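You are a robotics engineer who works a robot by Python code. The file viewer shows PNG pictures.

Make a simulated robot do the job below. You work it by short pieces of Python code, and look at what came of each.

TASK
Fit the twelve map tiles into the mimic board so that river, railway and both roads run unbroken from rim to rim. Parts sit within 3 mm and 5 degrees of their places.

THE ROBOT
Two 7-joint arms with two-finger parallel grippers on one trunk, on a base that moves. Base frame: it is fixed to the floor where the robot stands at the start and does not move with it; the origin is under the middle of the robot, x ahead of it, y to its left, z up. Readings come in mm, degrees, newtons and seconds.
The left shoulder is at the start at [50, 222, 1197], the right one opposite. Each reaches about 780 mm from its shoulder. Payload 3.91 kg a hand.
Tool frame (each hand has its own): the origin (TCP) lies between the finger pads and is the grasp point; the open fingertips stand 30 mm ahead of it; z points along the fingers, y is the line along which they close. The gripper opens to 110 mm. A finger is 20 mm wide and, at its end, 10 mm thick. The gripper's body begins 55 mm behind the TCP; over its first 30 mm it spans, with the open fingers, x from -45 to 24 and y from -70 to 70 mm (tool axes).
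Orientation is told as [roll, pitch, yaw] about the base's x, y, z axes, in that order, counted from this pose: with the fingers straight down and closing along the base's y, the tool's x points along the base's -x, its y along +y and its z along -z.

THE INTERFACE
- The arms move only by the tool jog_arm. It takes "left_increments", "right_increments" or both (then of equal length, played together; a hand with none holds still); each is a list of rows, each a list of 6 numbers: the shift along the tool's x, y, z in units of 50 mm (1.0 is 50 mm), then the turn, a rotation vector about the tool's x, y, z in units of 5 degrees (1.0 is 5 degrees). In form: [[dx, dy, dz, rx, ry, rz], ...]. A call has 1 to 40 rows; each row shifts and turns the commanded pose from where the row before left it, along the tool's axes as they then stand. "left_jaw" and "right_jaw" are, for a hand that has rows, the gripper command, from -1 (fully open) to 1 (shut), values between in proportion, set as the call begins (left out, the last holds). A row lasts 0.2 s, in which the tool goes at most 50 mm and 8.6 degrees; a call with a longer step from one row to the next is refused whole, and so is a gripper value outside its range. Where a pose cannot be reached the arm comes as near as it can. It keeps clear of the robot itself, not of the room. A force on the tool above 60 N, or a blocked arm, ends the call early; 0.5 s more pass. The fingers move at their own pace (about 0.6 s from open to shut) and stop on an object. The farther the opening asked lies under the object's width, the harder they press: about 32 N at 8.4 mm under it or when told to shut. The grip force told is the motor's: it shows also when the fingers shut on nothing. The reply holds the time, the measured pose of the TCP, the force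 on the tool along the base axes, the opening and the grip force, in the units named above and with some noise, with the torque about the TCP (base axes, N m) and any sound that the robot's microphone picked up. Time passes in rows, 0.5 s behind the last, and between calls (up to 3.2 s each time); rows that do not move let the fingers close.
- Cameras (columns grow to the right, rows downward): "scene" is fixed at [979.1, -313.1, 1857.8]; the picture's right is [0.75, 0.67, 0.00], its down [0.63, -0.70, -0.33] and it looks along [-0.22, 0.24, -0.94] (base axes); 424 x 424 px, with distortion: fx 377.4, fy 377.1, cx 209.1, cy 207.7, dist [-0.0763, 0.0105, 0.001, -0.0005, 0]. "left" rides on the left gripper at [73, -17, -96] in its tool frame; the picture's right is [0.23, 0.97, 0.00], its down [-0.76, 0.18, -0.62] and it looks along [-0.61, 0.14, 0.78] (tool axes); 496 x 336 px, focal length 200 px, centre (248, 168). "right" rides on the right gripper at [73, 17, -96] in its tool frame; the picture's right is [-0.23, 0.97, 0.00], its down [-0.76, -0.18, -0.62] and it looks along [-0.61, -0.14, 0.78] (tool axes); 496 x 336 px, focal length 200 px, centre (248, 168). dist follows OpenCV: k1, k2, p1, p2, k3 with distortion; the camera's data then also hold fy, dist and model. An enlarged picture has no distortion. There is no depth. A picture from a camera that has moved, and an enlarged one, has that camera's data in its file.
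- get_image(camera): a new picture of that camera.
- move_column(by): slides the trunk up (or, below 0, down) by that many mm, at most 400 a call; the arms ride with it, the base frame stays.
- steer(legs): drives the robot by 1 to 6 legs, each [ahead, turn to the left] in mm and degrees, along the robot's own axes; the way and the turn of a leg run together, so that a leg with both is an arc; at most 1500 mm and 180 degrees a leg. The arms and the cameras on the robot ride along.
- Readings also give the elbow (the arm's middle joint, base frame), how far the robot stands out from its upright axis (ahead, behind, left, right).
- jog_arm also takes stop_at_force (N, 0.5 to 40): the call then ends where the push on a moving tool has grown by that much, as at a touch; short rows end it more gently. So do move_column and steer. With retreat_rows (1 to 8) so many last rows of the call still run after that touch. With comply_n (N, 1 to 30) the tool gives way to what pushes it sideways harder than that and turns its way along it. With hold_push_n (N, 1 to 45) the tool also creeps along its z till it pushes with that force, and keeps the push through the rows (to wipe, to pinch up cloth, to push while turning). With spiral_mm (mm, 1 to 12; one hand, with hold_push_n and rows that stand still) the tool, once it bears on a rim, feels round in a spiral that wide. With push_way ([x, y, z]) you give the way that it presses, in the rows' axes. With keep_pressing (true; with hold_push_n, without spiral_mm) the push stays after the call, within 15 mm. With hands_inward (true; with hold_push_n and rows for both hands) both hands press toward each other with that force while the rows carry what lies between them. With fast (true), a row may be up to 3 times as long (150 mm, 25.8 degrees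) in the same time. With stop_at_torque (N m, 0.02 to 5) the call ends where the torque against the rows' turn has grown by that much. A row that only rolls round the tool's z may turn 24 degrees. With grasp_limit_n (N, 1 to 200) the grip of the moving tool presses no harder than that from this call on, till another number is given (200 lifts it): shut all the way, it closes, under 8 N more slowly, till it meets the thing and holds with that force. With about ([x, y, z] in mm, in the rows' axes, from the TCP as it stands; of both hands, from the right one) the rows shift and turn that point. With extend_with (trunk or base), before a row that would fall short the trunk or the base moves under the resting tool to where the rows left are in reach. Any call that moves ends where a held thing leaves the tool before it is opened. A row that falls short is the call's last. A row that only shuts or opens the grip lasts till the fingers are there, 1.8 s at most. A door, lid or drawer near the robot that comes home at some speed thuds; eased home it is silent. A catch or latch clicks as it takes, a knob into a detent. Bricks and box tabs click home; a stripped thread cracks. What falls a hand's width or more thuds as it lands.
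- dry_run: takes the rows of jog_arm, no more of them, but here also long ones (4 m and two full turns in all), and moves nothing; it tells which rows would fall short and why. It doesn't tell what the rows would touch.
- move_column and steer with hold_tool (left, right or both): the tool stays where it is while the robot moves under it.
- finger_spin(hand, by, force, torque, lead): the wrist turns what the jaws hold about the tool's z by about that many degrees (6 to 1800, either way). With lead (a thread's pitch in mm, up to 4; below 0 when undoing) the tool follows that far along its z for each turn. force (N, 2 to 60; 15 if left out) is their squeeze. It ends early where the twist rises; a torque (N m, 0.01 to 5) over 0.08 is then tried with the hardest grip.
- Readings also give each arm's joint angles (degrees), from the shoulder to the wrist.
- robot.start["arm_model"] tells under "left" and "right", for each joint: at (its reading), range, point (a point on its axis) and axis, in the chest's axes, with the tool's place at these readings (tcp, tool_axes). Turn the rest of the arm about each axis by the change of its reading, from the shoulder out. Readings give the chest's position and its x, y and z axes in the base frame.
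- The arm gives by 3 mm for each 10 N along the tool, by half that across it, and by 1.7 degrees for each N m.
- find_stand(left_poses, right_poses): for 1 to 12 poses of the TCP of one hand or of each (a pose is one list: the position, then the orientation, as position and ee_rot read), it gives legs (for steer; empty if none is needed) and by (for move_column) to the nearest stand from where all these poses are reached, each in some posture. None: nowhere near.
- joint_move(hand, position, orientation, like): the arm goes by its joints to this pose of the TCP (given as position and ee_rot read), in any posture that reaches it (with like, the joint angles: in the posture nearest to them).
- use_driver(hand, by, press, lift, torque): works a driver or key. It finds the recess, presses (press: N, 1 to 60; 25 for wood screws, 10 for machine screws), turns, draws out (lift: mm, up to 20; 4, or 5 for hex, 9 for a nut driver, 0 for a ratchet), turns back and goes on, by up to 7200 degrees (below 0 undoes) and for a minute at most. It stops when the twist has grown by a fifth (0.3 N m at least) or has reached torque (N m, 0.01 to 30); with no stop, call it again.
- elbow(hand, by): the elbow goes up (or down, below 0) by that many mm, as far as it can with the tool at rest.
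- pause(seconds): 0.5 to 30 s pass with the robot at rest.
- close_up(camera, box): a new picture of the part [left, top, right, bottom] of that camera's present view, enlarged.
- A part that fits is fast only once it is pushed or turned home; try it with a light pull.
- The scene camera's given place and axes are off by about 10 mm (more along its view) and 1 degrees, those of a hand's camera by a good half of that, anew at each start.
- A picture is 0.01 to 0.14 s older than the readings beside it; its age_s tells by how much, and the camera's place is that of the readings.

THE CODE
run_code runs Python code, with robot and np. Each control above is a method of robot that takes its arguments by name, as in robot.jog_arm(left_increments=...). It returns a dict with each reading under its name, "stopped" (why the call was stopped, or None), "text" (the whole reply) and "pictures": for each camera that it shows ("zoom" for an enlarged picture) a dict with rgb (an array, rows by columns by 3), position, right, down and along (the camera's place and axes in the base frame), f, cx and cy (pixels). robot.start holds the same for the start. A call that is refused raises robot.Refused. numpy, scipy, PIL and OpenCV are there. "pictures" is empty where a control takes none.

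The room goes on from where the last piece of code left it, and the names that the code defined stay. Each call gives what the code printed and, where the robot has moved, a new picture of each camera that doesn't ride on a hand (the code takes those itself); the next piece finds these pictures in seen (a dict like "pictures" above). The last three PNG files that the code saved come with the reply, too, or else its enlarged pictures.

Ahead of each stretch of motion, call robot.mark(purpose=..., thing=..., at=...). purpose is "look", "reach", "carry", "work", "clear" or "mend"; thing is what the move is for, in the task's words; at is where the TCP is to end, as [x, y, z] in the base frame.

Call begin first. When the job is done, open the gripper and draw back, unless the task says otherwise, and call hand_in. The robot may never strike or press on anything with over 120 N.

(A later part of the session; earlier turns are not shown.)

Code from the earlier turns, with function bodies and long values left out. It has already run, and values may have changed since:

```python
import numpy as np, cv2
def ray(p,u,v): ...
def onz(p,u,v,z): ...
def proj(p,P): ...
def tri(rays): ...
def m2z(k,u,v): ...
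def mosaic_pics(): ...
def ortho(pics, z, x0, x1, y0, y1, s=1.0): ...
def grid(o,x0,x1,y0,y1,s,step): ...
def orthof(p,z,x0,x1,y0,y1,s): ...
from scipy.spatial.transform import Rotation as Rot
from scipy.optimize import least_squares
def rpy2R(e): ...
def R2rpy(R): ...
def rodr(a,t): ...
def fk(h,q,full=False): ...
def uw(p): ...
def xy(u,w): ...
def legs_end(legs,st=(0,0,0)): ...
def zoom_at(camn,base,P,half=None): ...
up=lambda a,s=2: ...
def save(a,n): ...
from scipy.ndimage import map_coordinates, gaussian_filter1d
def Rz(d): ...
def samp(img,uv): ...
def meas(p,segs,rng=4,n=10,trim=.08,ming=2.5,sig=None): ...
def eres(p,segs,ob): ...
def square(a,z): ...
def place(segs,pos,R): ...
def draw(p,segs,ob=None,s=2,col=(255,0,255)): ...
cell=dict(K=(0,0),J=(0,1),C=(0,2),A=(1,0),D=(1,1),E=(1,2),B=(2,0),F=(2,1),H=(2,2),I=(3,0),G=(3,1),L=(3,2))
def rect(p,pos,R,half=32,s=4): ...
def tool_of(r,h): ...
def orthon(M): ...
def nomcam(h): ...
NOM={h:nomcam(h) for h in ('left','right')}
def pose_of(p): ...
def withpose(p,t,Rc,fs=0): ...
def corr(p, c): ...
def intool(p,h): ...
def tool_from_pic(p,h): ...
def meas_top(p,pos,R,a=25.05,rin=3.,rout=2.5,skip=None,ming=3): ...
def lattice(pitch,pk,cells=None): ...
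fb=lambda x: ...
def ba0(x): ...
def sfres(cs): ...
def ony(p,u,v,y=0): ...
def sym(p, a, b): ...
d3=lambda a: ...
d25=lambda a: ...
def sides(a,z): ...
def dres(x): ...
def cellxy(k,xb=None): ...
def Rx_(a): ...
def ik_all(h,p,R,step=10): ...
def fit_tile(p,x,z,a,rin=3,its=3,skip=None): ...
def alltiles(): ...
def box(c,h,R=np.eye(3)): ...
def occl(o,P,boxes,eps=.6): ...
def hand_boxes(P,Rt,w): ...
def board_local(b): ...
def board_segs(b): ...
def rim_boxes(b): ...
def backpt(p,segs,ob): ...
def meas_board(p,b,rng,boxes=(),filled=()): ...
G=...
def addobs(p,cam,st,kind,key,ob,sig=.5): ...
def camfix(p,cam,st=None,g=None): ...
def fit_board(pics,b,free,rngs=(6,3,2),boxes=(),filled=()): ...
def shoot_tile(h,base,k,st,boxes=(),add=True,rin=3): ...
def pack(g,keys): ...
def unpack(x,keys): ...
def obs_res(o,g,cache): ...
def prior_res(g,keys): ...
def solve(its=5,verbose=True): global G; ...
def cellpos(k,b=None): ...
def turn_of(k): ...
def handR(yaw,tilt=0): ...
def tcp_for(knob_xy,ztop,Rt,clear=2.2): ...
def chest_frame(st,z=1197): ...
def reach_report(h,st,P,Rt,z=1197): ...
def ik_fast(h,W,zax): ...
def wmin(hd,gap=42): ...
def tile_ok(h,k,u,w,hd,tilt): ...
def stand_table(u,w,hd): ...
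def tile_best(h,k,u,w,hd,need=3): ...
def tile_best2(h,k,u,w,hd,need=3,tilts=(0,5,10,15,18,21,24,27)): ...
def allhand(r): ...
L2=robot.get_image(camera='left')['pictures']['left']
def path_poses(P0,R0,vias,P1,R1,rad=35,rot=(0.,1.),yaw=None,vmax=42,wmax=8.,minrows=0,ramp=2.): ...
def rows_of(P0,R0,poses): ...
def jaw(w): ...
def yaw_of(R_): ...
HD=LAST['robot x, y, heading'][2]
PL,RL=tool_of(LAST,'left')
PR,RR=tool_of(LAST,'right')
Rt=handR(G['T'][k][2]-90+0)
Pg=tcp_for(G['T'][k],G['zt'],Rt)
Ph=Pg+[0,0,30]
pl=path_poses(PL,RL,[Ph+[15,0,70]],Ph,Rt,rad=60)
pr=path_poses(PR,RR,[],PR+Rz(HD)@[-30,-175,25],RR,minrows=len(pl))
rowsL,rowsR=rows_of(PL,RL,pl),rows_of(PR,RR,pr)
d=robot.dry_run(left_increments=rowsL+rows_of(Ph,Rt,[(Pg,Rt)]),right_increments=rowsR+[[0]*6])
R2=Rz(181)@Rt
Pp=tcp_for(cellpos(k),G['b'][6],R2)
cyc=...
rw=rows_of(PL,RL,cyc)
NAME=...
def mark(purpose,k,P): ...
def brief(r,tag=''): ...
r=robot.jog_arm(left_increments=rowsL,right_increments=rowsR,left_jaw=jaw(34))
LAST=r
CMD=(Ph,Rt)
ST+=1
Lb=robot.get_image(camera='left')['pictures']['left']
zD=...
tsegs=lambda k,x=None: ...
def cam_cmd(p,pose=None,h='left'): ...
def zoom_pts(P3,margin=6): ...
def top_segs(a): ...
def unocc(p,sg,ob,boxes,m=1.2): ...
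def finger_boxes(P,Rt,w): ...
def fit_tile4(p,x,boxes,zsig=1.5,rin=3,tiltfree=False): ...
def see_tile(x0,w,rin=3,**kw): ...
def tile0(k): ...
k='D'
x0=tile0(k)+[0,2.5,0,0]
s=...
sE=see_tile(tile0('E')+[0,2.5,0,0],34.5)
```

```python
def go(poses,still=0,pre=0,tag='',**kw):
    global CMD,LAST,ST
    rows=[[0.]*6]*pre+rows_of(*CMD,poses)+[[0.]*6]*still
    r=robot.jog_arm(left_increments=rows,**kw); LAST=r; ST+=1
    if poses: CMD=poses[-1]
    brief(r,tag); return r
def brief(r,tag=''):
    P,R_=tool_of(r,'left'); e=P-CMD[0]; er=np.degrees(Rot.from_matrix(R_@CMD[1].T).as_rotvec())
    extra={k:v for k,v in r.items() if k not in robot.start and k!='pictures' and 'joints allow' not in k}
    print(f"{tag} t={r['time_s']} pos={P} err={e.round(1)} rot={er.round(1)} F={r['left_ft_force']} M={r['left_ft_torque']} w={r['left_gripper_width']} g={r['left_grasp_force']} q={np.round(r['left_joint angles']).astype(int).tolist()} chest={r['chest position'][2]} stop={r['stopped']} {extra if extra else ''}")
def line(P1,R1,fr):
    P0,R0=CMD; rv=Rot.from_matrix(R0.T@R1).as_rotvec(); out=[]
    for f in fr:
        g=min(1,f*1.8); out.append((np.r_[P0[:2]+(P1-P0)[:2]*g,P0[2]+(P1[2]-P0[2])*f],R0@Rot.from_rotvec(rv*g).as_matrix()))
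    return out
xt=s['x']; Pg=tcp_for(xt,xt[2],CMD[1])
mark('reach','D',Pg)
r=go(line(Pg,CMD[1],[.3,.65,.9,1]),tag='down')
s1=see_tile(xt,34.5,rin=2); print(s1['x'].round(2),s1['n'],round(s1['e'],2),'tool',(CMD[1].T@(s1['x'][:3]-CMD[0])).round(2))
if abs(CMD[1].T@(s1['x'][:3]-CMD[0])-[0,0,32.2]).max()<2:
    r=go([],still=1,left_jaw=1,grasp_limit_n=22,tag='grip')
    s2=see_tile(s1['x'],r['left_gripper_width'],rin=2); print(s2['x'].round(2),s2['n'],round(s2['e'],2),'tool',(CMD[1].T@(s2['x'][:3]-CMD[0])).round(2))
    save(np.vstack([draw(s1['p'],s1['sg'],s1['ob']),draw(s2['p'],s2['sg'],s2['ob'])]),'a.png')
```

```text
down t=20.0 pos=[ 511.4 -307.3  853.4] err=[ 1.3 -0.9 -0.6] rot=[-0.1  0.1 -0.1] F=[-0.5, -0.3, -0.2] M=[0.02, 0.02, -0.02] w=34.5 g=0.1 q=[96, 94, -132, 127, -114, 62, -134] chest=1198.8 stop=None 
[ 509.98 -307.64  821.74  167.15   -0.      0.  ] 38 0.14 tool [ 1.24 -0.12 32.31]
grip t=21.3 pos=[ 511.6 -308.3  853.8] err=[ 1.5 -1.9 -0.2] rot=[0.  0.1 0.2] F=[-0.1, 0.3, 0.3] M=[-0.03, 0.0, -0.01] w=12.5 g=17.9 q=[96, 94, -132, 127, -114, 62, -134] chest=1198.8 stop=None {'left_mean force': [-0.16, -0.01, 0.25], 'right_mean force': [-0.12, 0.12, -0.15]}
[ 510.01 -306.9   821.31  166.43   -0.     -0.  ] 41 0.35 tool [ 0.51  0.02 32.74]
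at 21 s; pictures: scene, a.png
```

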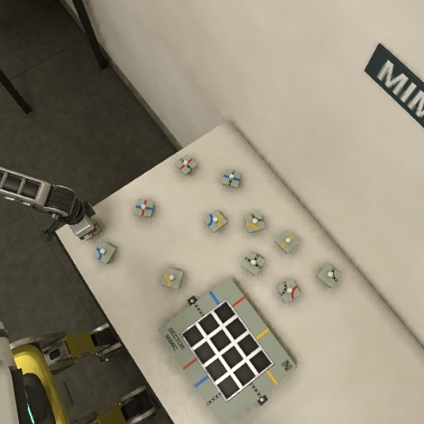

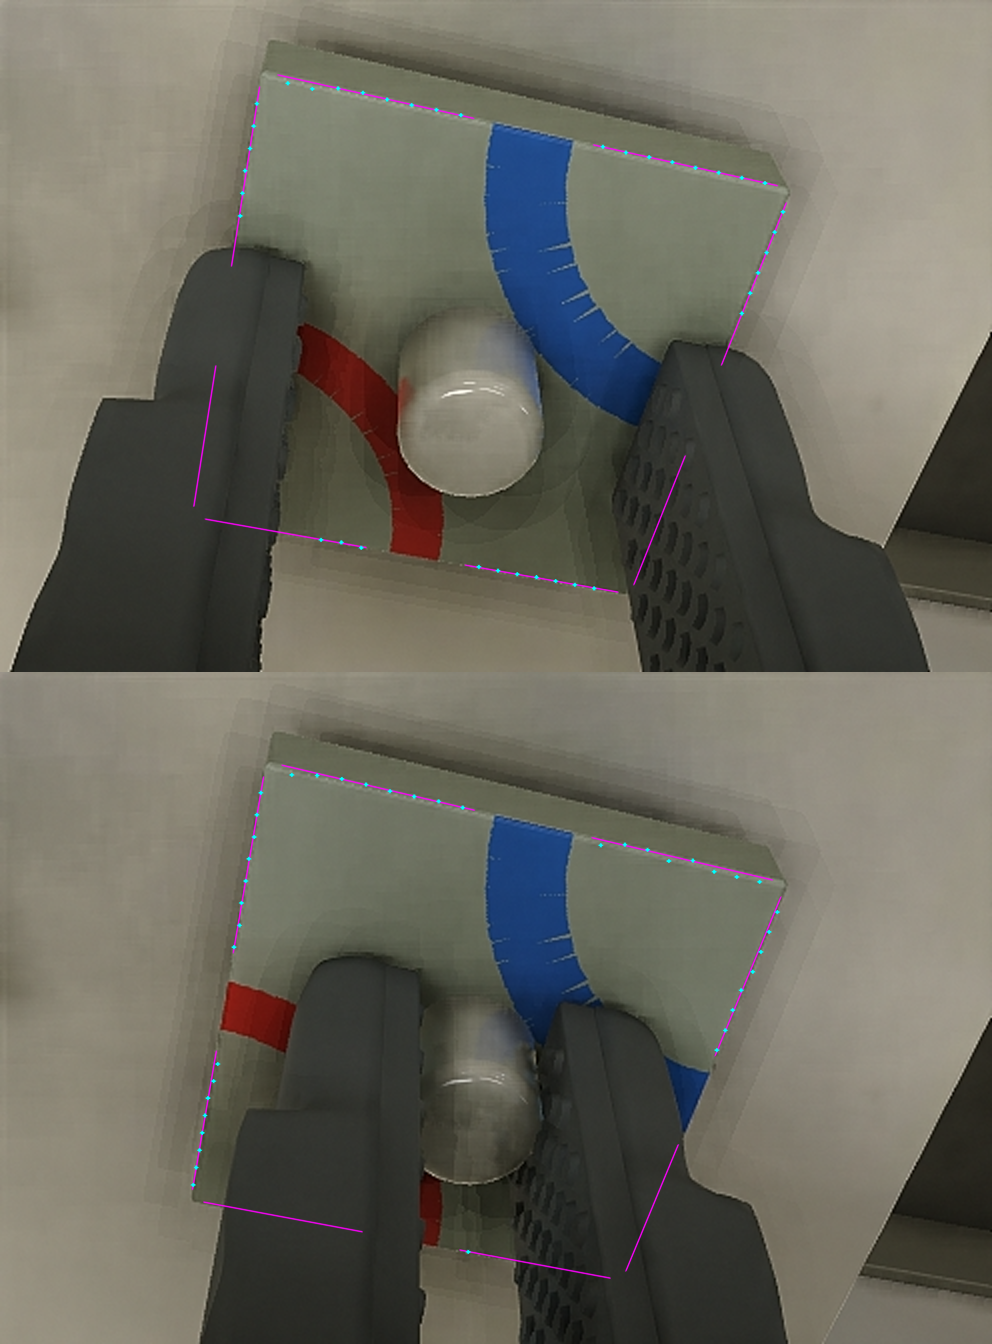

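```python
def meas_outer(p,pos,R,a,win=.7,ming=2.):
    """outer edge of the chamfer: on sides that face the camera, the darkening edge going outward"""
    out=[]; H,W=p['rgb'].shape[:2]; img=p['rgb'].astype(np.float32)
    ss=np.r_[np.linspace(-22,-6.5,9),np.linspace(6.5,22,9)]
    for i,(nx,ny) in enumerate([(1,0),(0,1),(-1,0),(0,-1)]):
        n3=R@np.array([nx,ny,0.]); t3=R@np.array([-ny,nx,0.])
        for s in ss:
            C=pos+n3*a+t3*s; v=p['position']-C; facing=(v@n3)/np.linalg.norm(v)>.09
            c,c1,c2=proj(p,np.array([C,C+t3,C+n3])); t=c1-c; lt=np.linalg.norm(t); t/=lt
            nn=np.array([-t[1],t[0]]); k=(c2-c)@nn
            if k<0: nn=-nn;k=-k
            wn=max(win*k,2.); offs=np.arange(-wn-3,wn+3,.25)
            g=c+offs[:,None,None]*nn+np.linspace(-1,1,9)[None,:,None]*t*lt
            if g[...,0].min()<1 or g[...,0].max()>W-1 or g[...,1].min()<1 or g[...,1].max()>H-1: continue
            pr=samp(img,g).mean(1); d=gaussian_filter1d(pr,.8/.25,axis=0,order=1)*4
            gm=-d.mean(1) if facing else np.sqrt(d.mean(1)**2+4*((d-d.mean(1,keepdims=True))**2).sum(1))
            pk=np.where((gm[1:-1]>=gm[:-2])&(gm[1:-1]>gm[2:]))[0]+1; pk=pk[(abs(offs[pk])<wn)&(gm[pk]>ming)]
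            if not len(pk): continue
            m=pk[np.argmax(gm[pk])]; den=gm[m-1]-2*gm[m]+gm[m+1]; q=c+nn*(offs[m]+.125*(gm[m-1]-gm[m+1])/den)
            out.append((i,q[0],q[1],gm[m]))
    return np.array(out).reshape(-1,4)
def fit_tile4(p,x,boxes,zsig=1.5,rin=3,tiltfree=False,coarse=True):
    x=np.r_[x[:4],0,0].astype(float); z0=x[2]; a=G['ta']; loc=square(a,0)
    RR_=lambda x: Rot.from_rotvec(np.radians([x[4],x[5],0])).as_matrix()@Rz(x[3])
    ts=3 if tiltfree else .02
    def fitit(x,ob,fs):
        r=least_squares(lambda x: np.r_[eres(p,place(loc,x[:3],RR_(x)),ob),(x[2]-z0)/zsig*.4,x[4:]/ts*.4],x,loss='cauchy',f_scale=fs); return r.x,np.median(abs(r.fun[:-3]))
    bx=list(boxes)+[box(x[:3]+[0,0,7.3],[7,7,7.3])]
    for it in range(2 if coarse else 0):
        skip=lambda C: occl(p['position'],np.array([C+[dx,dy,.1] for dx,dy in ((1.5,1.5),(-1.5,1.5),(1.5,-1.5),(-1.5,-1.5))]),bx).any()
        ob=meas_top(p,x[:3],RR_(x),a,rin=rin if it==0 else 1.2,rout=rin if it==0 else 1.2,ming=3,skip=skip)
        if len(ob)<10: return x,ob,9,loc
        x,e=fitit(x,ob,1.)
    for win in (.9,.6,.5):
        sg=place(loc,x[:3],RR_(x)); ob=unocc(p,sg,meas_outer(p,x[:3],RR_(x),a,win),bx)
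        if len(ob)<10: return x,ob,9,loc
        x,e=fitit(x,ob,.5)
    return x,ob,e,place(loc,x[:3],RR_(x))
for s_,w_ in ((s1,34.5),(s2,12.5)):
    for tf in (False,True):
        x,ob,e,sg=fit_tile4(s_['p'],s_['x'],finger_boxes(*CMD,w_),rin=2,tiltfree=tf); print(x.round(2),len(ob),round(e,2),(CMD[1].T@(x[:3]-CMD[0])).round(2))
s2=see_tile(s2['x'],12.5,rin=2); print('now',s2['x'].round(2),s2['n'],round(s2['e'],2),(CMD[1].T@(s2['x'][:3]-CMD[0])).round(2))
def inhand(x): return CMD[1].T@(x[:3]-CMD[0]), CMD[1].T@Rz(x[3])
def held_x(H,pose=None):
    P,Rt=CMD if pose is None else pose
    Rw=Rt@H[1]; return np.r_[P+Rt@H[0],np.degrees(np.arctan2(Rw[1,0],Rw[0,0]))]
def tool_for(H,xy_,z,yaw):
    Rt=Rz(yaw)@H[1].T; return np.r_[xy_[:2],z]-Rt@H[0],Rt
HELD=inhand(s2['x']); OFF=np.array([-.8,1.5,0])
k='D'; ZL=G['b'][3]; ZR=G['b'][6]
Ph,R2=tool_for(HELD,cellpos(k)+OFF[:2],ZR+20+4,G['b'][2])
pl=path_poses(*CMD,[CMD[0]+[0,0,70],Ph+[0,0,28]],Ph,R2,yaw=181,rot=(8,-8),rad=[40,22])
for P_,R_ in pl[::2]: print(uw(P_).round(),round(P_[2]-52.5),round(yaw_of(R_)-HD))
print(robot.dry_run(left_increments=rows_of(*CMD,pl))['text'])
save(draw(s2['p'],s2['sg'],s2['ob']),'a.png')
```

```text
[ 509.99 -307.63  821.68  167.08   -0.      0.  ] 43 0.14 [ 1.23 -0.13 32.36]
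[ 510.   -307.64  821.7   167.07   -0.02   -0.02] 43 0.13 [ 1.24 -0.14 32.35]
[ 509.92 -307.14  821.87  166.5    -0.     -0.  ] 46 0.22 [ 0.76  0.05 32.18]
[ 509.9  -307.24  822.05  166.39   -0.54   -0.65] 46 0.13 [ 0.87  0.05 32.  ]
now [ 509.94 -307.18  821.94  166.48   -0.     -0.  ] 46 0.15 [ 0.81  0.02 32.11]
[58. 90.] 811 8
[64. 92.] 853 18
[ 98. 101.] 870 30
[140. 112.] 872 44
[180. 122.] 872 60
[218. 132.] 872 75
[255. 142.] 873 91
[291. 152.] 873 106
[328. 162.] 873 -239
[366. 172.] 873 -223
[406. 182.] 873 -208
[450. 194.] 874 -193
[498. 207.] 873 -179
[520. 212.] 854 -171
every row is in reach
at 21 s; pictures: scene, a.png
```

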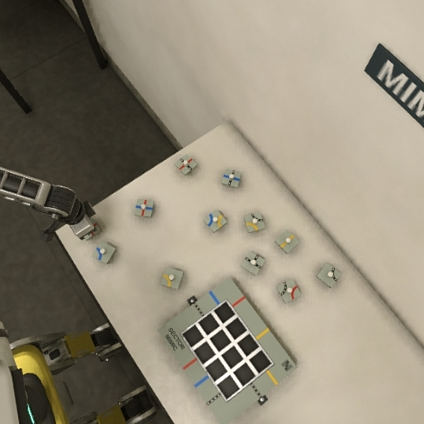

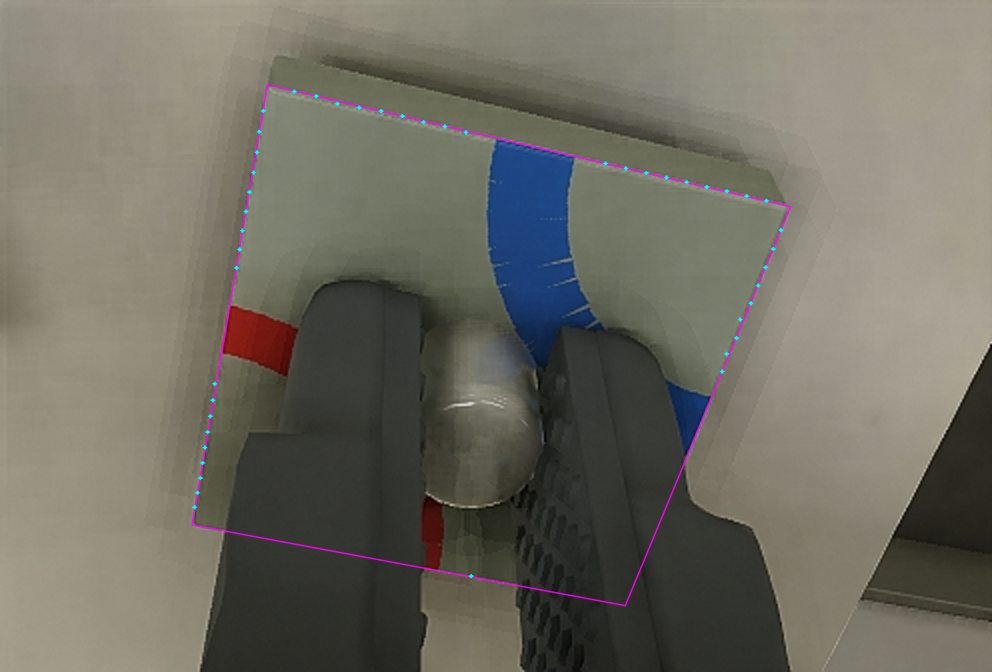

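```python
FOOT=19.8
def Rx6(x): return Rot.from_rotvec(np.radians([x[4],x[5],0])).as_matrix()@Rz(x[3])
def inhand(x): return CMD[1].T@(x[:3]-CMD[0]), CMD[1].T@Rx6(x)
FILLED={}
def tile_boxes(x,knob=True):
    B=[box(x[:3]-[0,0,4],[24.6,24.6,4.2],Rz(x[3])),box(x[:3]-[0,0,14],[20,20,6],Rz(x[3]))]
    return B+([box(x[:3]+[0,0,7],[7,7,7.3],Rz(x[3]))] if knob else [])
def board6(b,d):
    """board with a small rigid change d=(dx,dy,dz,dyaw,rx,ry) about the centre of the lattice"""
    c=np.array([b[0],b[1],b[3]]); R_=Rot.from_rotvec(np.radians([d[4],d[5],d[3]])).as_matrix()
    return lambda P:(P-c)@R_.T+c+d[:3]
def see_board(k,held,w,d0=None,rngs=(10,5,3,2),tsig=.15):
    b=G['b']; sg0=board_segs(b); d=np.zeros(6) if d0 is None else d0.copy(); cp=np.r_[cellpos(k),b[3]]
    Rb=Rz(b[2]); c=np.array([b[0],b[1],b[6]])
    # enlarged pictures: four parts of the view that holds the board
    base=cam_cmd(dict(f=200.,cx=248.,cy=168.)); zs=[]
    for bx_ in ([150,45,345,177],[20,20,240,169],[250,40,470,189],[90,110,250,218],[260,120,420,228]):
        zs.append(robot.close_up(camera='left',box=bx_)['pictures']['zoom'])
    ps=[cam_cmd(z) for z in zs]
    boxes=finger_boxes(*CMD,w)+(tile_boxes(held) if held is not None else [])
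    for rng in rngs:
        T=board6(b,d); bb=b.copy(); bb[:2]+=d[:2]; bb[2]+=d[3]; bb[3]+=d[2]; bb[6]+=d[2]
        bx=boxes+[q for kk in FILLED for q in tile_boxes(np.r_[cellpos(kk,bb),bb[6]-.3,bb[2]])]
        obs=[meas_board(p,bb,rng,bx,[cell[kk] for kk in FILLED]) for p in ps]
        # rim edges beside a seated tile are not used
        if FILLED:
            for j,(p,o) in enumerate(zip(ps,obs)):
                if len(o):
                    P=backpt(p,board_segs(bb),o); near=np.min([np.abs((P[:,:2]-cellpos(kk,bb))@Rb[:2,:2]).max(1) for kk in FILLED],axis=0)<27.5
                    obs[j]=o[~(near&(o[:,0]<62))]
        f=lambda d: np.r_[np.concatenate([eres(p,board6(b,d)(sg0),o) for p,o in zip(ps,obs)]),d[4:]/tsig*.5]
        r=least_squares(f,d,loss='cauchy',f_scale=2 if rng>6 else 1 if rng>3 else .5); d=r.x
    T=board6(b,d)
    return dict(d=d,cell=T(cp),yaw=b[2]+d[3],e=np.median(abs(r.fun)),n=len(r.fun),ps=ps,zs=zs,obs=obs,sg=T(sg0))
Ph,R2=tool_for(HELD,cellpos(k)+OFF[:2],ZL+FOOT+8,G['b'][2])
pl=path_poses(*CMD,[CMD[0]+[0,0,70],Ph+[0,0,33]],Ph,R2,yaw=181,rot=(8,-12),rad=[40,22])
mark('carry','D',Ph-[0,0,19])
r=go(pl,still=1,tag='carry')
sh=see_tile(held_x(HELD),r['left_gripper_width'],rin=1.5,tiltfree=True); print(sh['x'].round(2),sh['n'],round(sh['e'],2),(CMD[1].T@(sh['x'][:3]-CMD[0])).round(2))
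sb=see_board('D',sh['x'],r['left_gripper_width']); print(sb['d'].round(2),sb['cell'].round(2),sb['yaw'],sb['n'],round(sb['e'],2))
save(np.vstack([draw(sb['ps'][0],np.concatenate([sb['sg'],sh['sg']]),sb['obs'][0]),draw(sh['p'],sh['sg'],sh['ob'])]),'a.png')
save(np.vstack([np.hstack([draw(sb['ps'][i],sb['sg'],sb['obs'][i],s=1.5) for i in ii]) for ii in ((1,2),(3,4))]),'b.png')
```

```text
carry t=27.5 pos=[ 988.7 -285.9  893.2] err=[ 1.3 -0.3  0.2] rot=[ 0.1  0.1 -0.1] F=[-0.4, -0.4, 0.3] M=[-0.02, 0.0, 0.03] w=12.5 g=18.1 q=[82, 0, -102, 73, -95, 76, 83] chest=1199.0 stop=None 
[ 987.67 -284.52  862.08  -12.16    1.43    2.39] 43 0.09 [ 1.1  -0.01 30.89]
[-0.09 -0.23  0.22  0.15 -0.17  0.09] [ 988.33 -286.62  833.3 ] -12.084364141497545 354 0.27
at 28 s; pictures: scene, a.png, b.png
```

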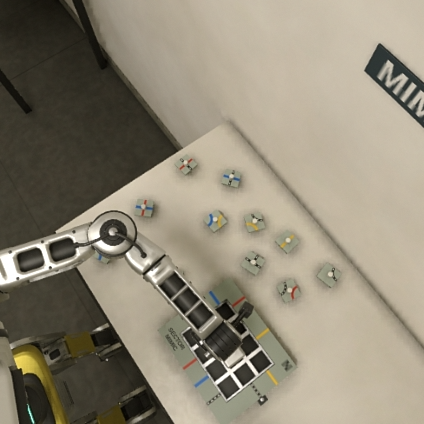

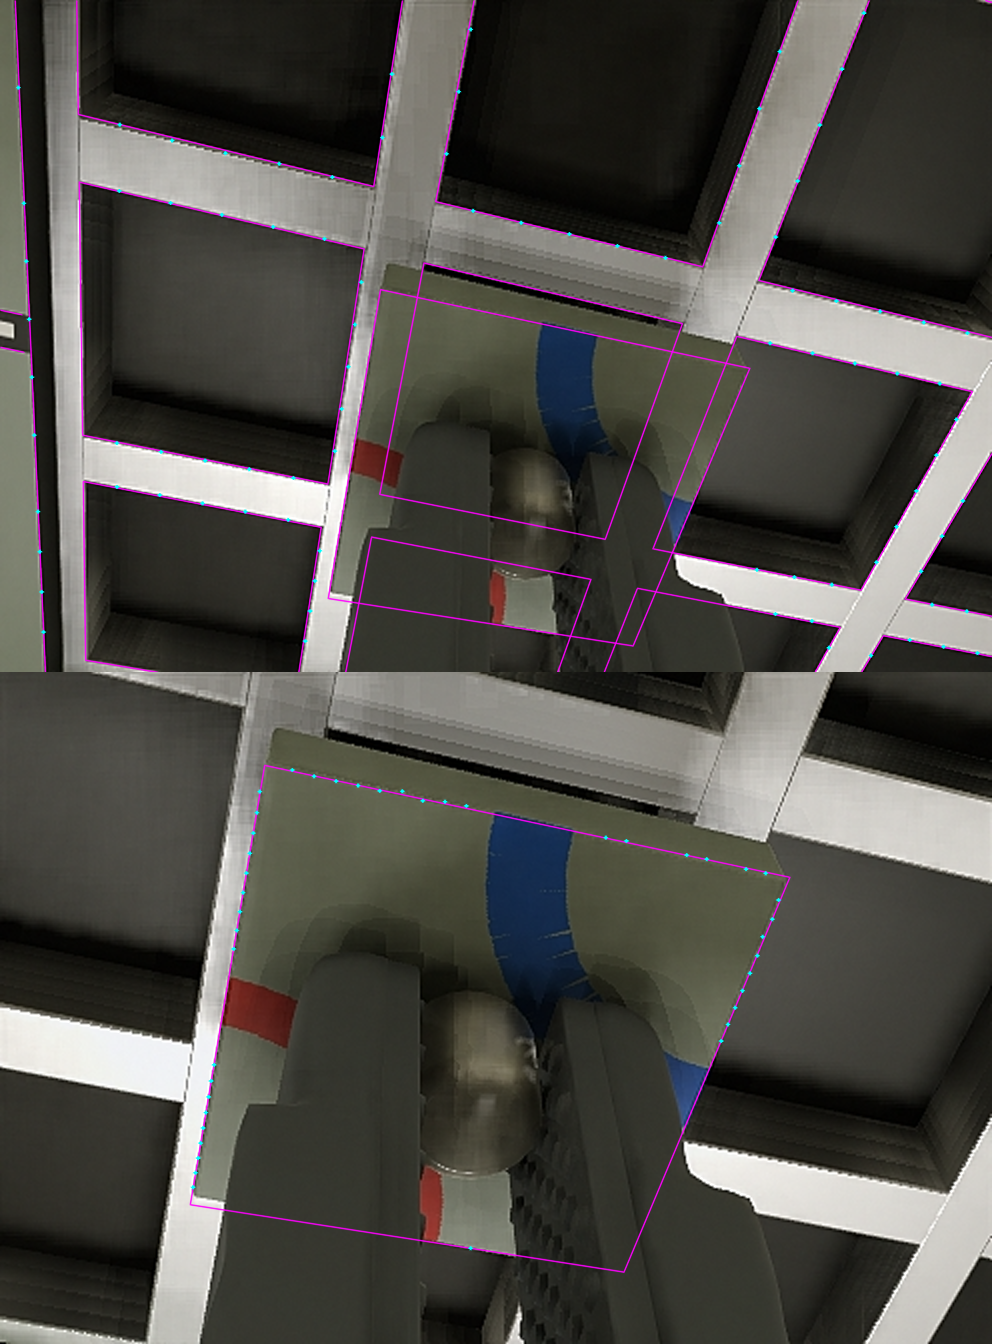

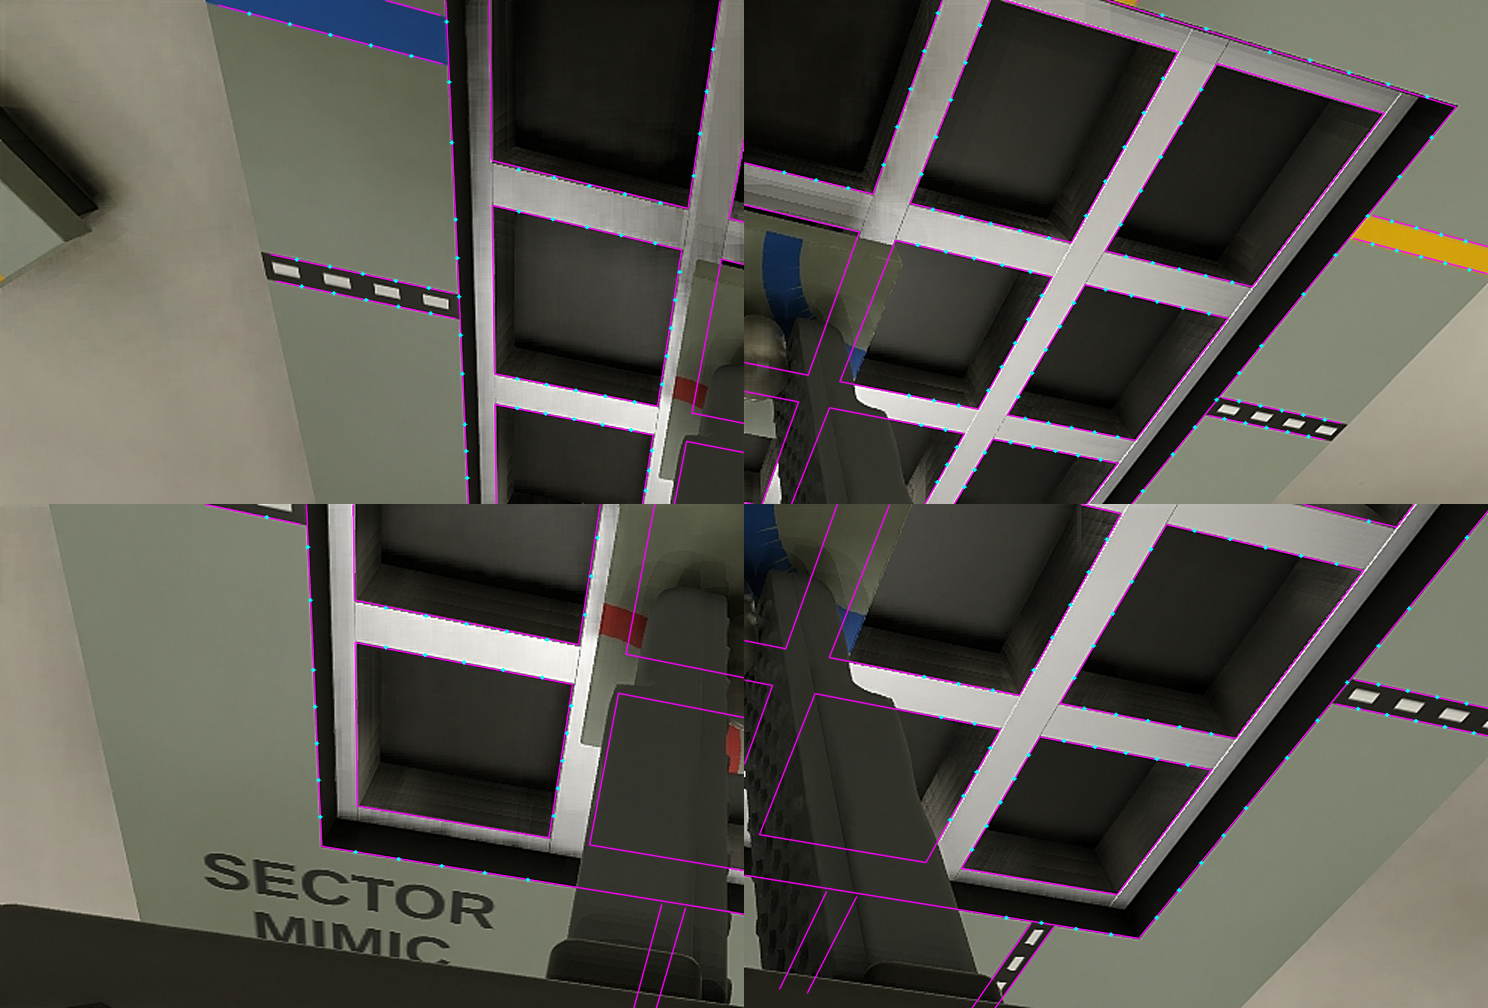

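```python
GP=(Pg,Rt)
x,ob,e,sg=fit_tile4(s2['p'],s2['x'],finger_boxes(Pg,Rt,12.5),rin=2,tiltfree=True); print(x.round(2),e)
HELD=(Rt.T@(x[:3]-Pg),Rt.T@Rx6(x))
def held_pose(H): return CMD[0]+CMD[1]@H[0],CMD[1]@H[1]
def check_held(H,w,show=None):
    P,R_=held_pose(H); z=zoom_pts(place(square(G['ta']+3,0),P,R_)[:,0]); p=cam_cmd(z)
    sg=place(square(G['ta'],0),P,R_); ob=unocc(p,sg,meas_outer(p,P,R_,G['ta'],.8,ming=3.5),finger_boxes(*CMD,w)+[box(P+[0,0,7.3],[7,7,7.3])])
    rs=eres(p,sg,ob); k_=p['f']/140
    o=[(i,int((ob[:,0]==i).sum()),round(float(np.median(rs[ob[:,0]==i]))/k_,2)) for i in range(4) if (ob[:,0]==i).sum()>2]
    full=np.concatenate([sg,place(square(G['ta'],-8.3),P,R_),place(square(19.9,-FOOT),P,R_)])
    return o,p,full,ob
o,p,full,ob=check_held(HELD,12.5); print(o)
q=dict(p); q['rgb']=(255*(p['rgb']/255.)**.6).astype(np.uint8)
save(np.vstack([draw(q,full,ob),up(q['rgb'])]),'a.png')
P,R_=held_pose(HELD); fb_=P-R_[:,2]*FOOT
print('foot',fb_.round(2),'cell',sb['cell'].round(2),'yaw',np.degrees(np.arctan2(R_[1,0],R_[0,0])),sb['yaw'],R_[:,2])
```

```text
[ 509.92 -307.27  822.09  166.37   -0.43   -0.57] 0.10298580125423129
[(0, 9, 0.03), (1, 8, -0.63), (2, 18, 0.06)]
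foot [ 987.46 -284.59  841.21] cell [ 988.33 -286.62  833.3 ] yaw -12.350886874525802 -12.084364141497545 [ 0.0100881  -0.00722843  0.99992299]
at 28 s; pictures: a.png
```

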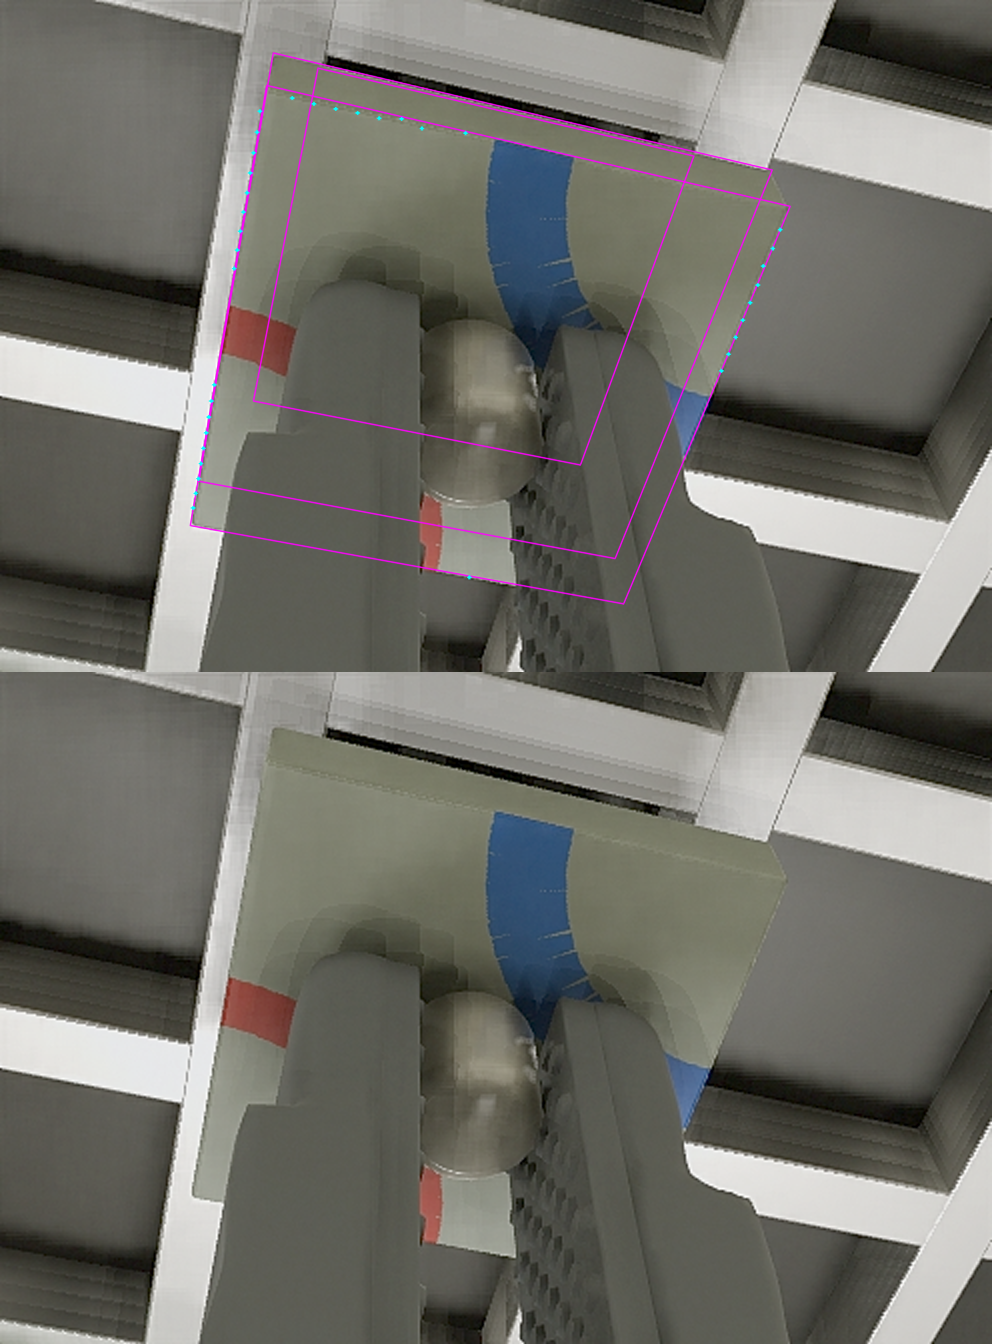

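```python
PLATE=8.4
def insert_poses(H,sb,press=.6):
    c=sb['cell']; P1,R1=tool_for(H,c,c[2]+PLATE-press,sb['yaw'])
    P0,R0=CMD; Pt,Rw=held_pose(H); gap=(Pt-Rw[:,2]*FOOT)[2]-c[2]
    drop=P0[2]-P1[2]; rv=Rot.from_matrix(R0.T@R1).as_rotvec()
    ds=[gap*.25,gap*.55]; gs=[.7,1.]
    while ds[-1]<drop-1e-6:
        d=ds[-1]; ds.append(min(drop,d+(2. if d<gap+1.5 else 3. if d<drop-4 else 2.))); gs.append(1.)
    return [(np.r_[P0[:2]+(P1-P0)[:2]*g,P0[2]-d],R0@Rot.from_rotvec(rv*g).as_matrix()) for d,g in zip(ds,gs)]
pl=insert_poses(HELD,sb); print([round(p[2],1) for p,_ in pl])
mark('carry','D',pl[-1][0])
r=go(pl,stop_at_force=8,tag='insert'); print(r['text'])
def seated(k,H,w):
    P,R_=held_pose(H); sb=see_board(k,np.r_[P,np.degrees(np.arctan2(R_[1,0],R_[0,0]))],w,rngs=(16,8,4,2))
    o,p,full,ob=check_held(H,w); rel=Rz(sb['yaw']).T@(P-sb['cell'])
    print('  tile in cell (u,w,top above lattice)',rel.round(2),'yaw',round(np.degrees(np.arctan2(R_[1,0],R_[0,0]))-sb['yaw'],2),'slip',o,'board',sb['d'].round(2),sb['n'],round(sb['e'],2))
    return sb,rel,o
sb2,rel,o=seated('D',HELD,12.5)
save(np.vstack([draw(sb2['ps'][0],sb2['sg'],sb2['obs'][0]),up(sb2['ps'][0]['rgb'])]),'a.png')
```

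```text
[np.float64(891.0), np.float64(888.6), np.float64(886.6), np.float64(884.6), np.float64(882.6), np.float64(879.6), np.float64(876.6), np.float64(874.6), np.float64(873.1)]
insert t=29.6 pos=[ 988.8 -287.6  874.1] err=[ 1.  -0.3  1. ] rot=[-0.1 -0.1  0.2] F=[-0.5, -0.1, 3.5] M=[0.05, 0.1, -0.04] w=12.5 g=17.8 q=[80, 0, -103, 71, -96, 74, 83] chest=1199.0 stop=None 
time_s: 29.6
left_position: [988.8, -287.6, 874.1]
left_ee_rot: [0.8, -0.4, -101.4]
left_ft_force: [-0.5, -0.1, 3.5]
left_ft_torque: [0.05, 0.1, -0.04]
left_gripper_width: 12.5
left_grasp_force: 17.8
left_joint angles: [79.6, -0.3, -102.7, 71.3, -95.6, 74.2, 82.7]
left_elbow: [711.1, -284.5, 1141.5]
right_position: [1225.8, -493.6, 1020.9]
right_ee_rot: [0.0, 0.0, 69.3]
right_ft_force: [-0.4, -0.6, -0.5]
right_ft_torque: [0.02, 0.04, 0.01]
right_gripper_width: 109.9
right_grasp_force: 0.1
right_joint angles: [59.2, 85.5, -55.4, 124.1, -89.7, 94.6, -142.1]
right_elbow: [1296.4, -773.3, 1188.9]
left joints allow a turn about the tool's z of: [250.0, -90.0]
trunk travel left (down, up): [-441.0, 42.0]
robot x, y, heading: [780.0, -673.4, 69.2]
stands out: [536.0, 293.0, 293.0, 581.0]
chest position: [775.1, -676.0, 1199.0]
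chest axes: [[0.3535, 0.9354, 0.0003], [-0.9354, 0.3535, -0.0001], [-0.0002, -0.0002, 1.0]]
  tile in cell (u,w,top above lattice) [ 0.1  -0.02  9.65] yaw 0.23 slip [(0, 9, -0.04), (1, 18, -0.11), (2, 18, 0.11)] board [-0.21 -0.29 -1.69 -0.08  0.08  0.17] 310 0.23
at 30 s; pictures: scene, a.png
```

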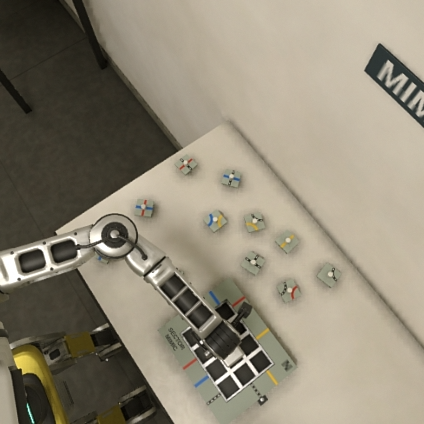

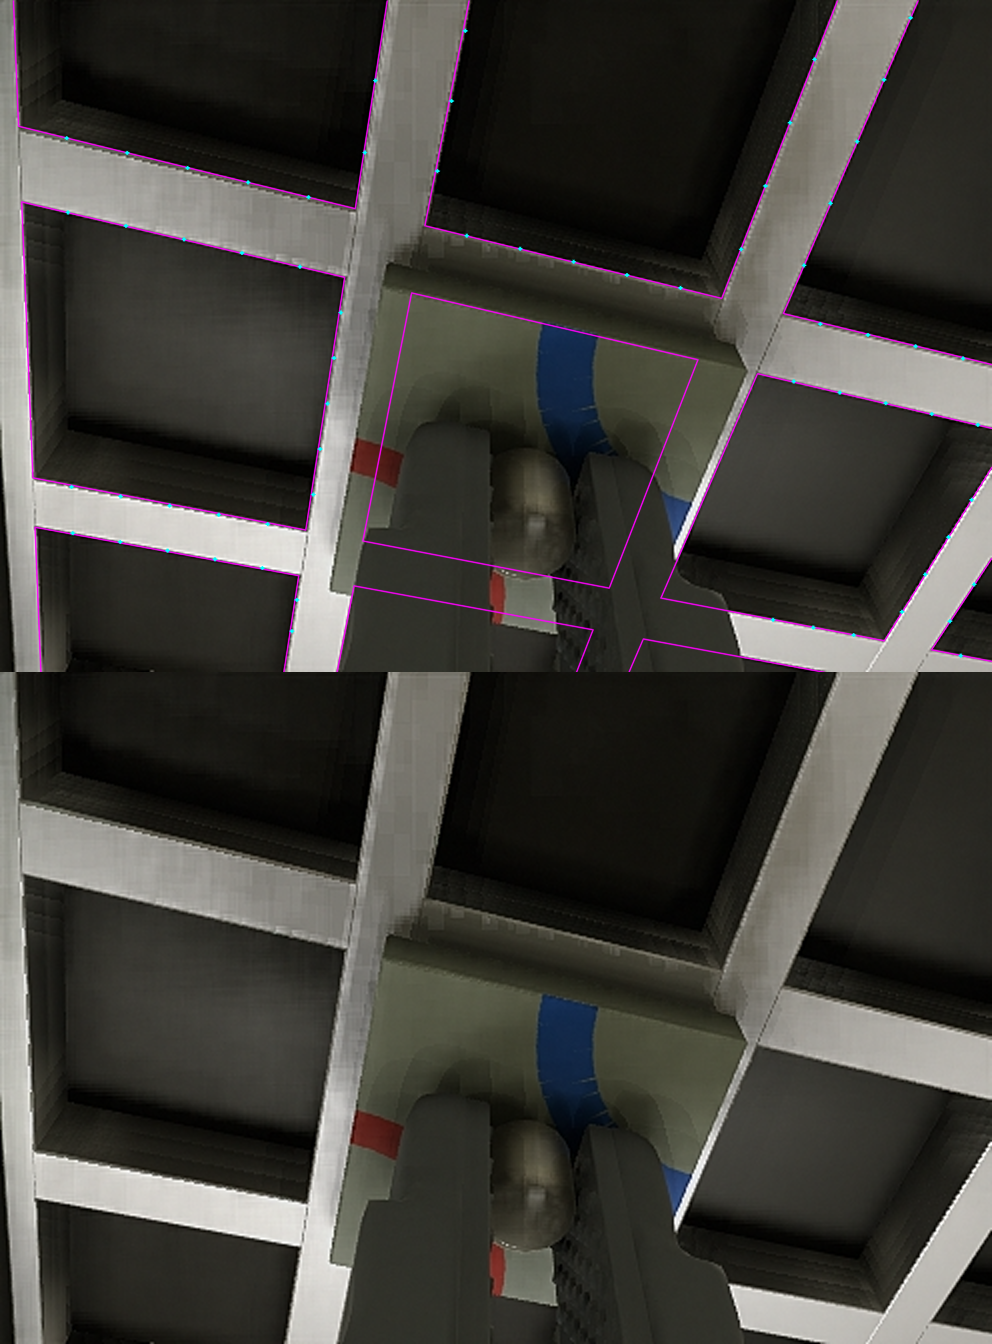

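```python
P1=CMD[0]-[0,0,2.6]
mark('work','D',P1+[0,0,2.6+1])
r=go([(CMD[0]-[0,0,1.3],CMD[1]),(P1,CMD[1])],still=2,tag='press')
sb2,rel,o=seated('D',HELD,12.5)
P,R_=held_pose(HELD)
sh=see_tile(np.r_[P,sb2['yaw']],12.5,rin=1.2,tiltfree=False,coarse=False); print(sh['x'].round(2),sh['n'],round(sh['e'],2),(sh['x'][:3]-sb2['cell']).round(2))
q=(255*(sh['p']['rgb']/255.)**.6).astype(np.uint8)
save(np.vstack([draw(sh['p'],sh['sg'],sh['ob']),up(q)]),'a.png')
```

```text
press t=30.5 pos=[ 988.9 -287.6  873.9] err=[ 1.1 -0.3  3.4] rot=[-0.1 -0.1  0.1] F=[-0.4, -0.1, 8.9] M=[0.03, 0.11, -0.02] w=12.5 g=17.8 q=[80, 0, -103, 71, -96, 74, 82] chest=1198.7 stop=None {'left_mean force': [-0.71, -0.51, 8.07], 'right_mean force': [0.15, -0.39, -0.06]}
  tile in cell (u,w,top above lattice) [ 0.27 -0.01  9.34] yaw 0.2 slip [(0, 9, -0.17), (1, 18, -0.1), (2, 18, 0.18)] board [-0.37 -0.26 -3.98 -0.05  0.07  0.19] 310 0.24
[ 988.13 -286.66  838.6   -11.94    0.      0.  ] 46 0.14 [ 0.06 -0.11  9.44]
at 31 s; pictures: scene, a.png
```

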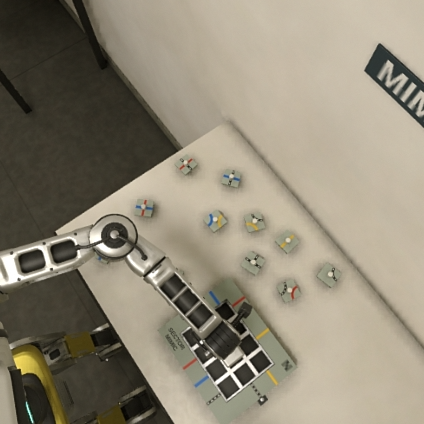

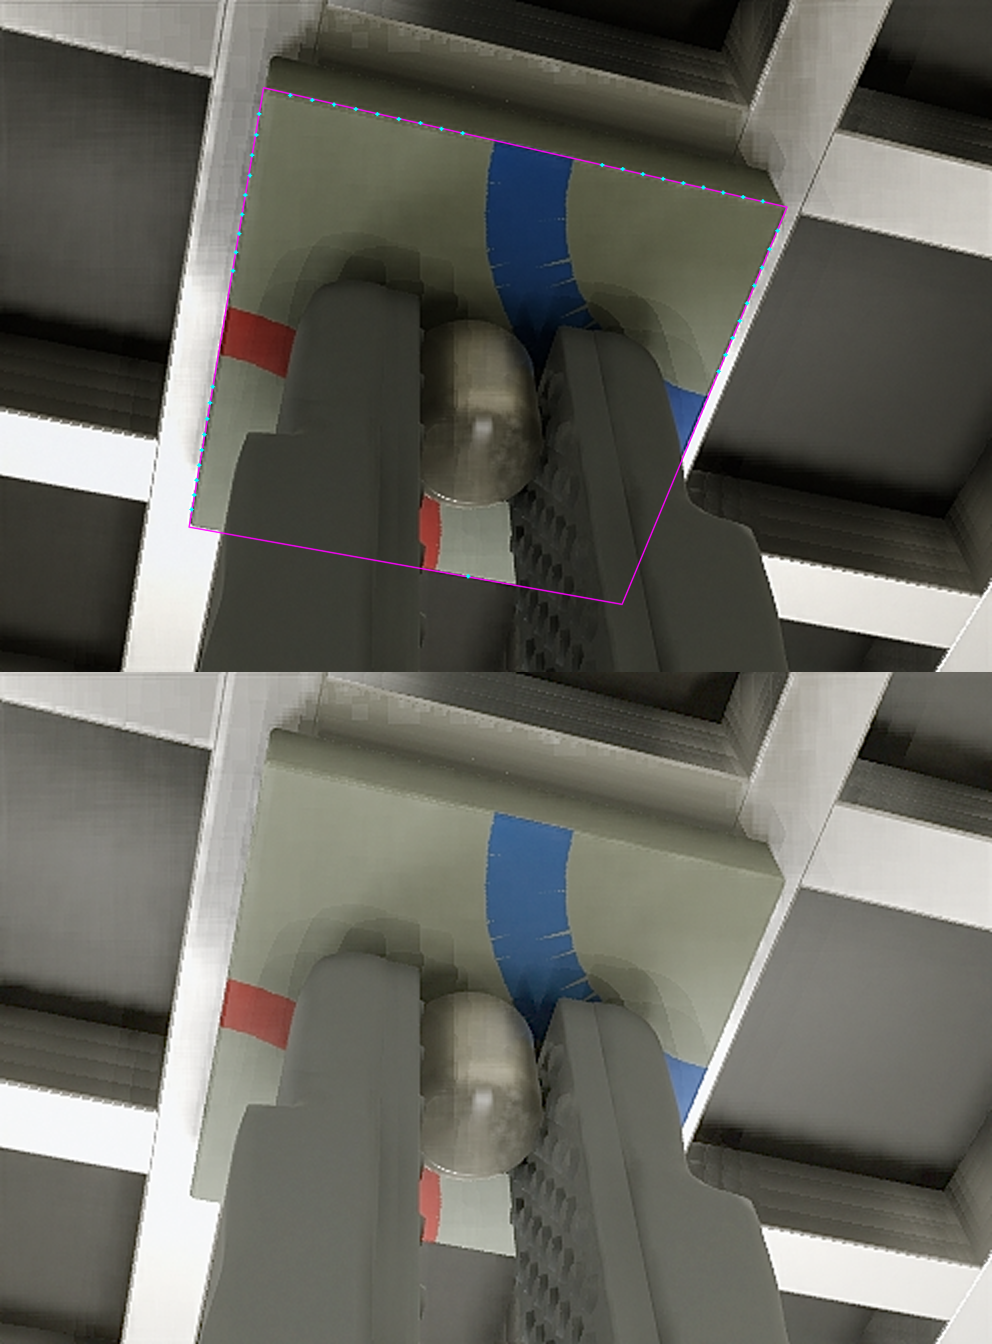

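```python
OFF=np.array([-.5,.3,0])
def release(k,up_=0.):
    mark('clear',k,CMD[0]+[0,0,up_])
    r=go([(CMD[0]+[0,0,up_],CMD[1])] if up_ else [],still=1,left_jaw=jaw(34),tag='open')
    FILLED[k]=True
    return r
def see_seated(k,w=34.5):
    sb=see_board(k,None,w,rngs=(16,8,4,2))
    s=see_tile(np.r_[sb['cell']+[0,0,9.3],sb['yaw']],w,rin=1.2,coarse=False)
    rel=Rz(sb['yaw']).T@(s['x'][:3]-sb['cell']); print('  seated',k,rel.round(2),'yaw',round(s['x'][3]-sb['yaw'],2),s['n'],round(s['e'],2),'| board',sb['d'].round(2),sb['n'],round(sb['e'],2))
    return s,sb
def plan_reach(k,yaw,tilt=0,turn=None,top=925,extra=()):
    Rt=handR(yaw,tilt); t=G['T'][k]; Pg=tcp_for(t[:2]+OFF[:2],G['zt'],Rt)
    P0=CMD[0]; vias=[np.r_[P0[:2],top]]+list(extra)+[np.r_[Pg[:2],top-12]]
    return path_poses(*CMD,vias,Pg,Rt,rad=[22]+[60]*len(extra)+[30],rot=(18,-22),yaw=turn)
def show_path(pl,low=30):
    print(len(pl),[(int(uw(P)[0]),int(uw(P)[1]),int(P[2]-low)) for P,_ in pl])
def do_reach(k,pl):
    d=robot.dry_run(left_increments=rows_of(*CMD,pl))
    if 'every row is in reach' not in d['text']: print(d['text']); return None
    mark('reach',k,pl[-1][0]); r=go(pl,tag='reach')
    s=see_tile(tile0(k)+np.r_[OFF,0],r['left_gripper_width'],rin=3)
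    print('  tile',(s['x'][:4]-tile0(k)).round(2),s['n'],round(s['e'],2),'tool',(CMD[1].T@(s['x'][:3]-CMD[0])).round(2))
    return s
mark('clear','D',CMD[0]+[0,0,3.6])
go([(CMD[0]+[0,0,3.6],CMD[1])],tag='ease')
release('D'); s_,sb_=see_seated('D')
pl=plan_reach('E',G['T']['E'][2]-90); show_path(pl)
sE=do_reach('E',pl)
if sE: save(np.vstack([draw(s_['p'],s_['sg'],s_['ob']),draw(sE['p'],sE['sg'],sE['ob'])]),'a.png')
```

```text
ease t=31.0 pos=[ 989.2 -287.2  874. ] err=[ 1.4  0.1 -0.1] rot=[-0.2  0.1  0. ] F=[-0.9, -0.6, 0.4] M=[-0.01, 0.01, -0.06] w=12.5 g=17.5 q=[80, 0, -103, 71, -96, 74, 82] chest=1198.6 stop=None 
open t=31.5 pos=[ 988.7 -286.9  874. ] err=[ 0.9  0.4 -0.1] rot=[-0.2  0.1  0. ] F=[-0.7, 0.5, 0.3] M=[0.0, -0.04, 0.01] w=34.5 g=0.1 q=[80, 0, -103, 71, -96, 74, 82] chest=1198.7 stop=None {'left_mean force': [-0.36, -0.05, 0.14], 'right_mean force': [-0.05, 0.25, -0.16]}
  seated D [0.36 0.35 9.23] yaw 0.19 43 0.1 | board [-0.8  -0.58 -0.42 -0.03  0.14  0.1 ] 282 0.23
16 [(520, 210, 853), (520, 210, 878), (507, 206, 891), (478, 197, 893), (441, 184, 892), (404, 172, 891), (367, 160, 890), (330, 148, 888), (293, 136, 887), (256, 124, 886), (219, 112, 885), (183, 100, 884), (155, 91, 876), (143, 87, 859), (143, 87, 834), (143, 87, 824)]
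reach t=35.2 pos=[ 594.4 -327.6  853.6] err=[ 1.6 -0.7 -0.6] rot=[-0.3  0.   0.3] F=[-0.5, 0.4, -0.4] M=[0.0, 0.01, 0.01] w=34.5 g=0.1 q=[80, 78, -119, 133, -119, 65, 97] chest=1199.1 stop=None 
  tile [-0.83  0.9  -0.16  0.82] 38 0.4 tool [ 0.66 -0.17 32.36]
at 35 s; pictures: scene, a.png
```

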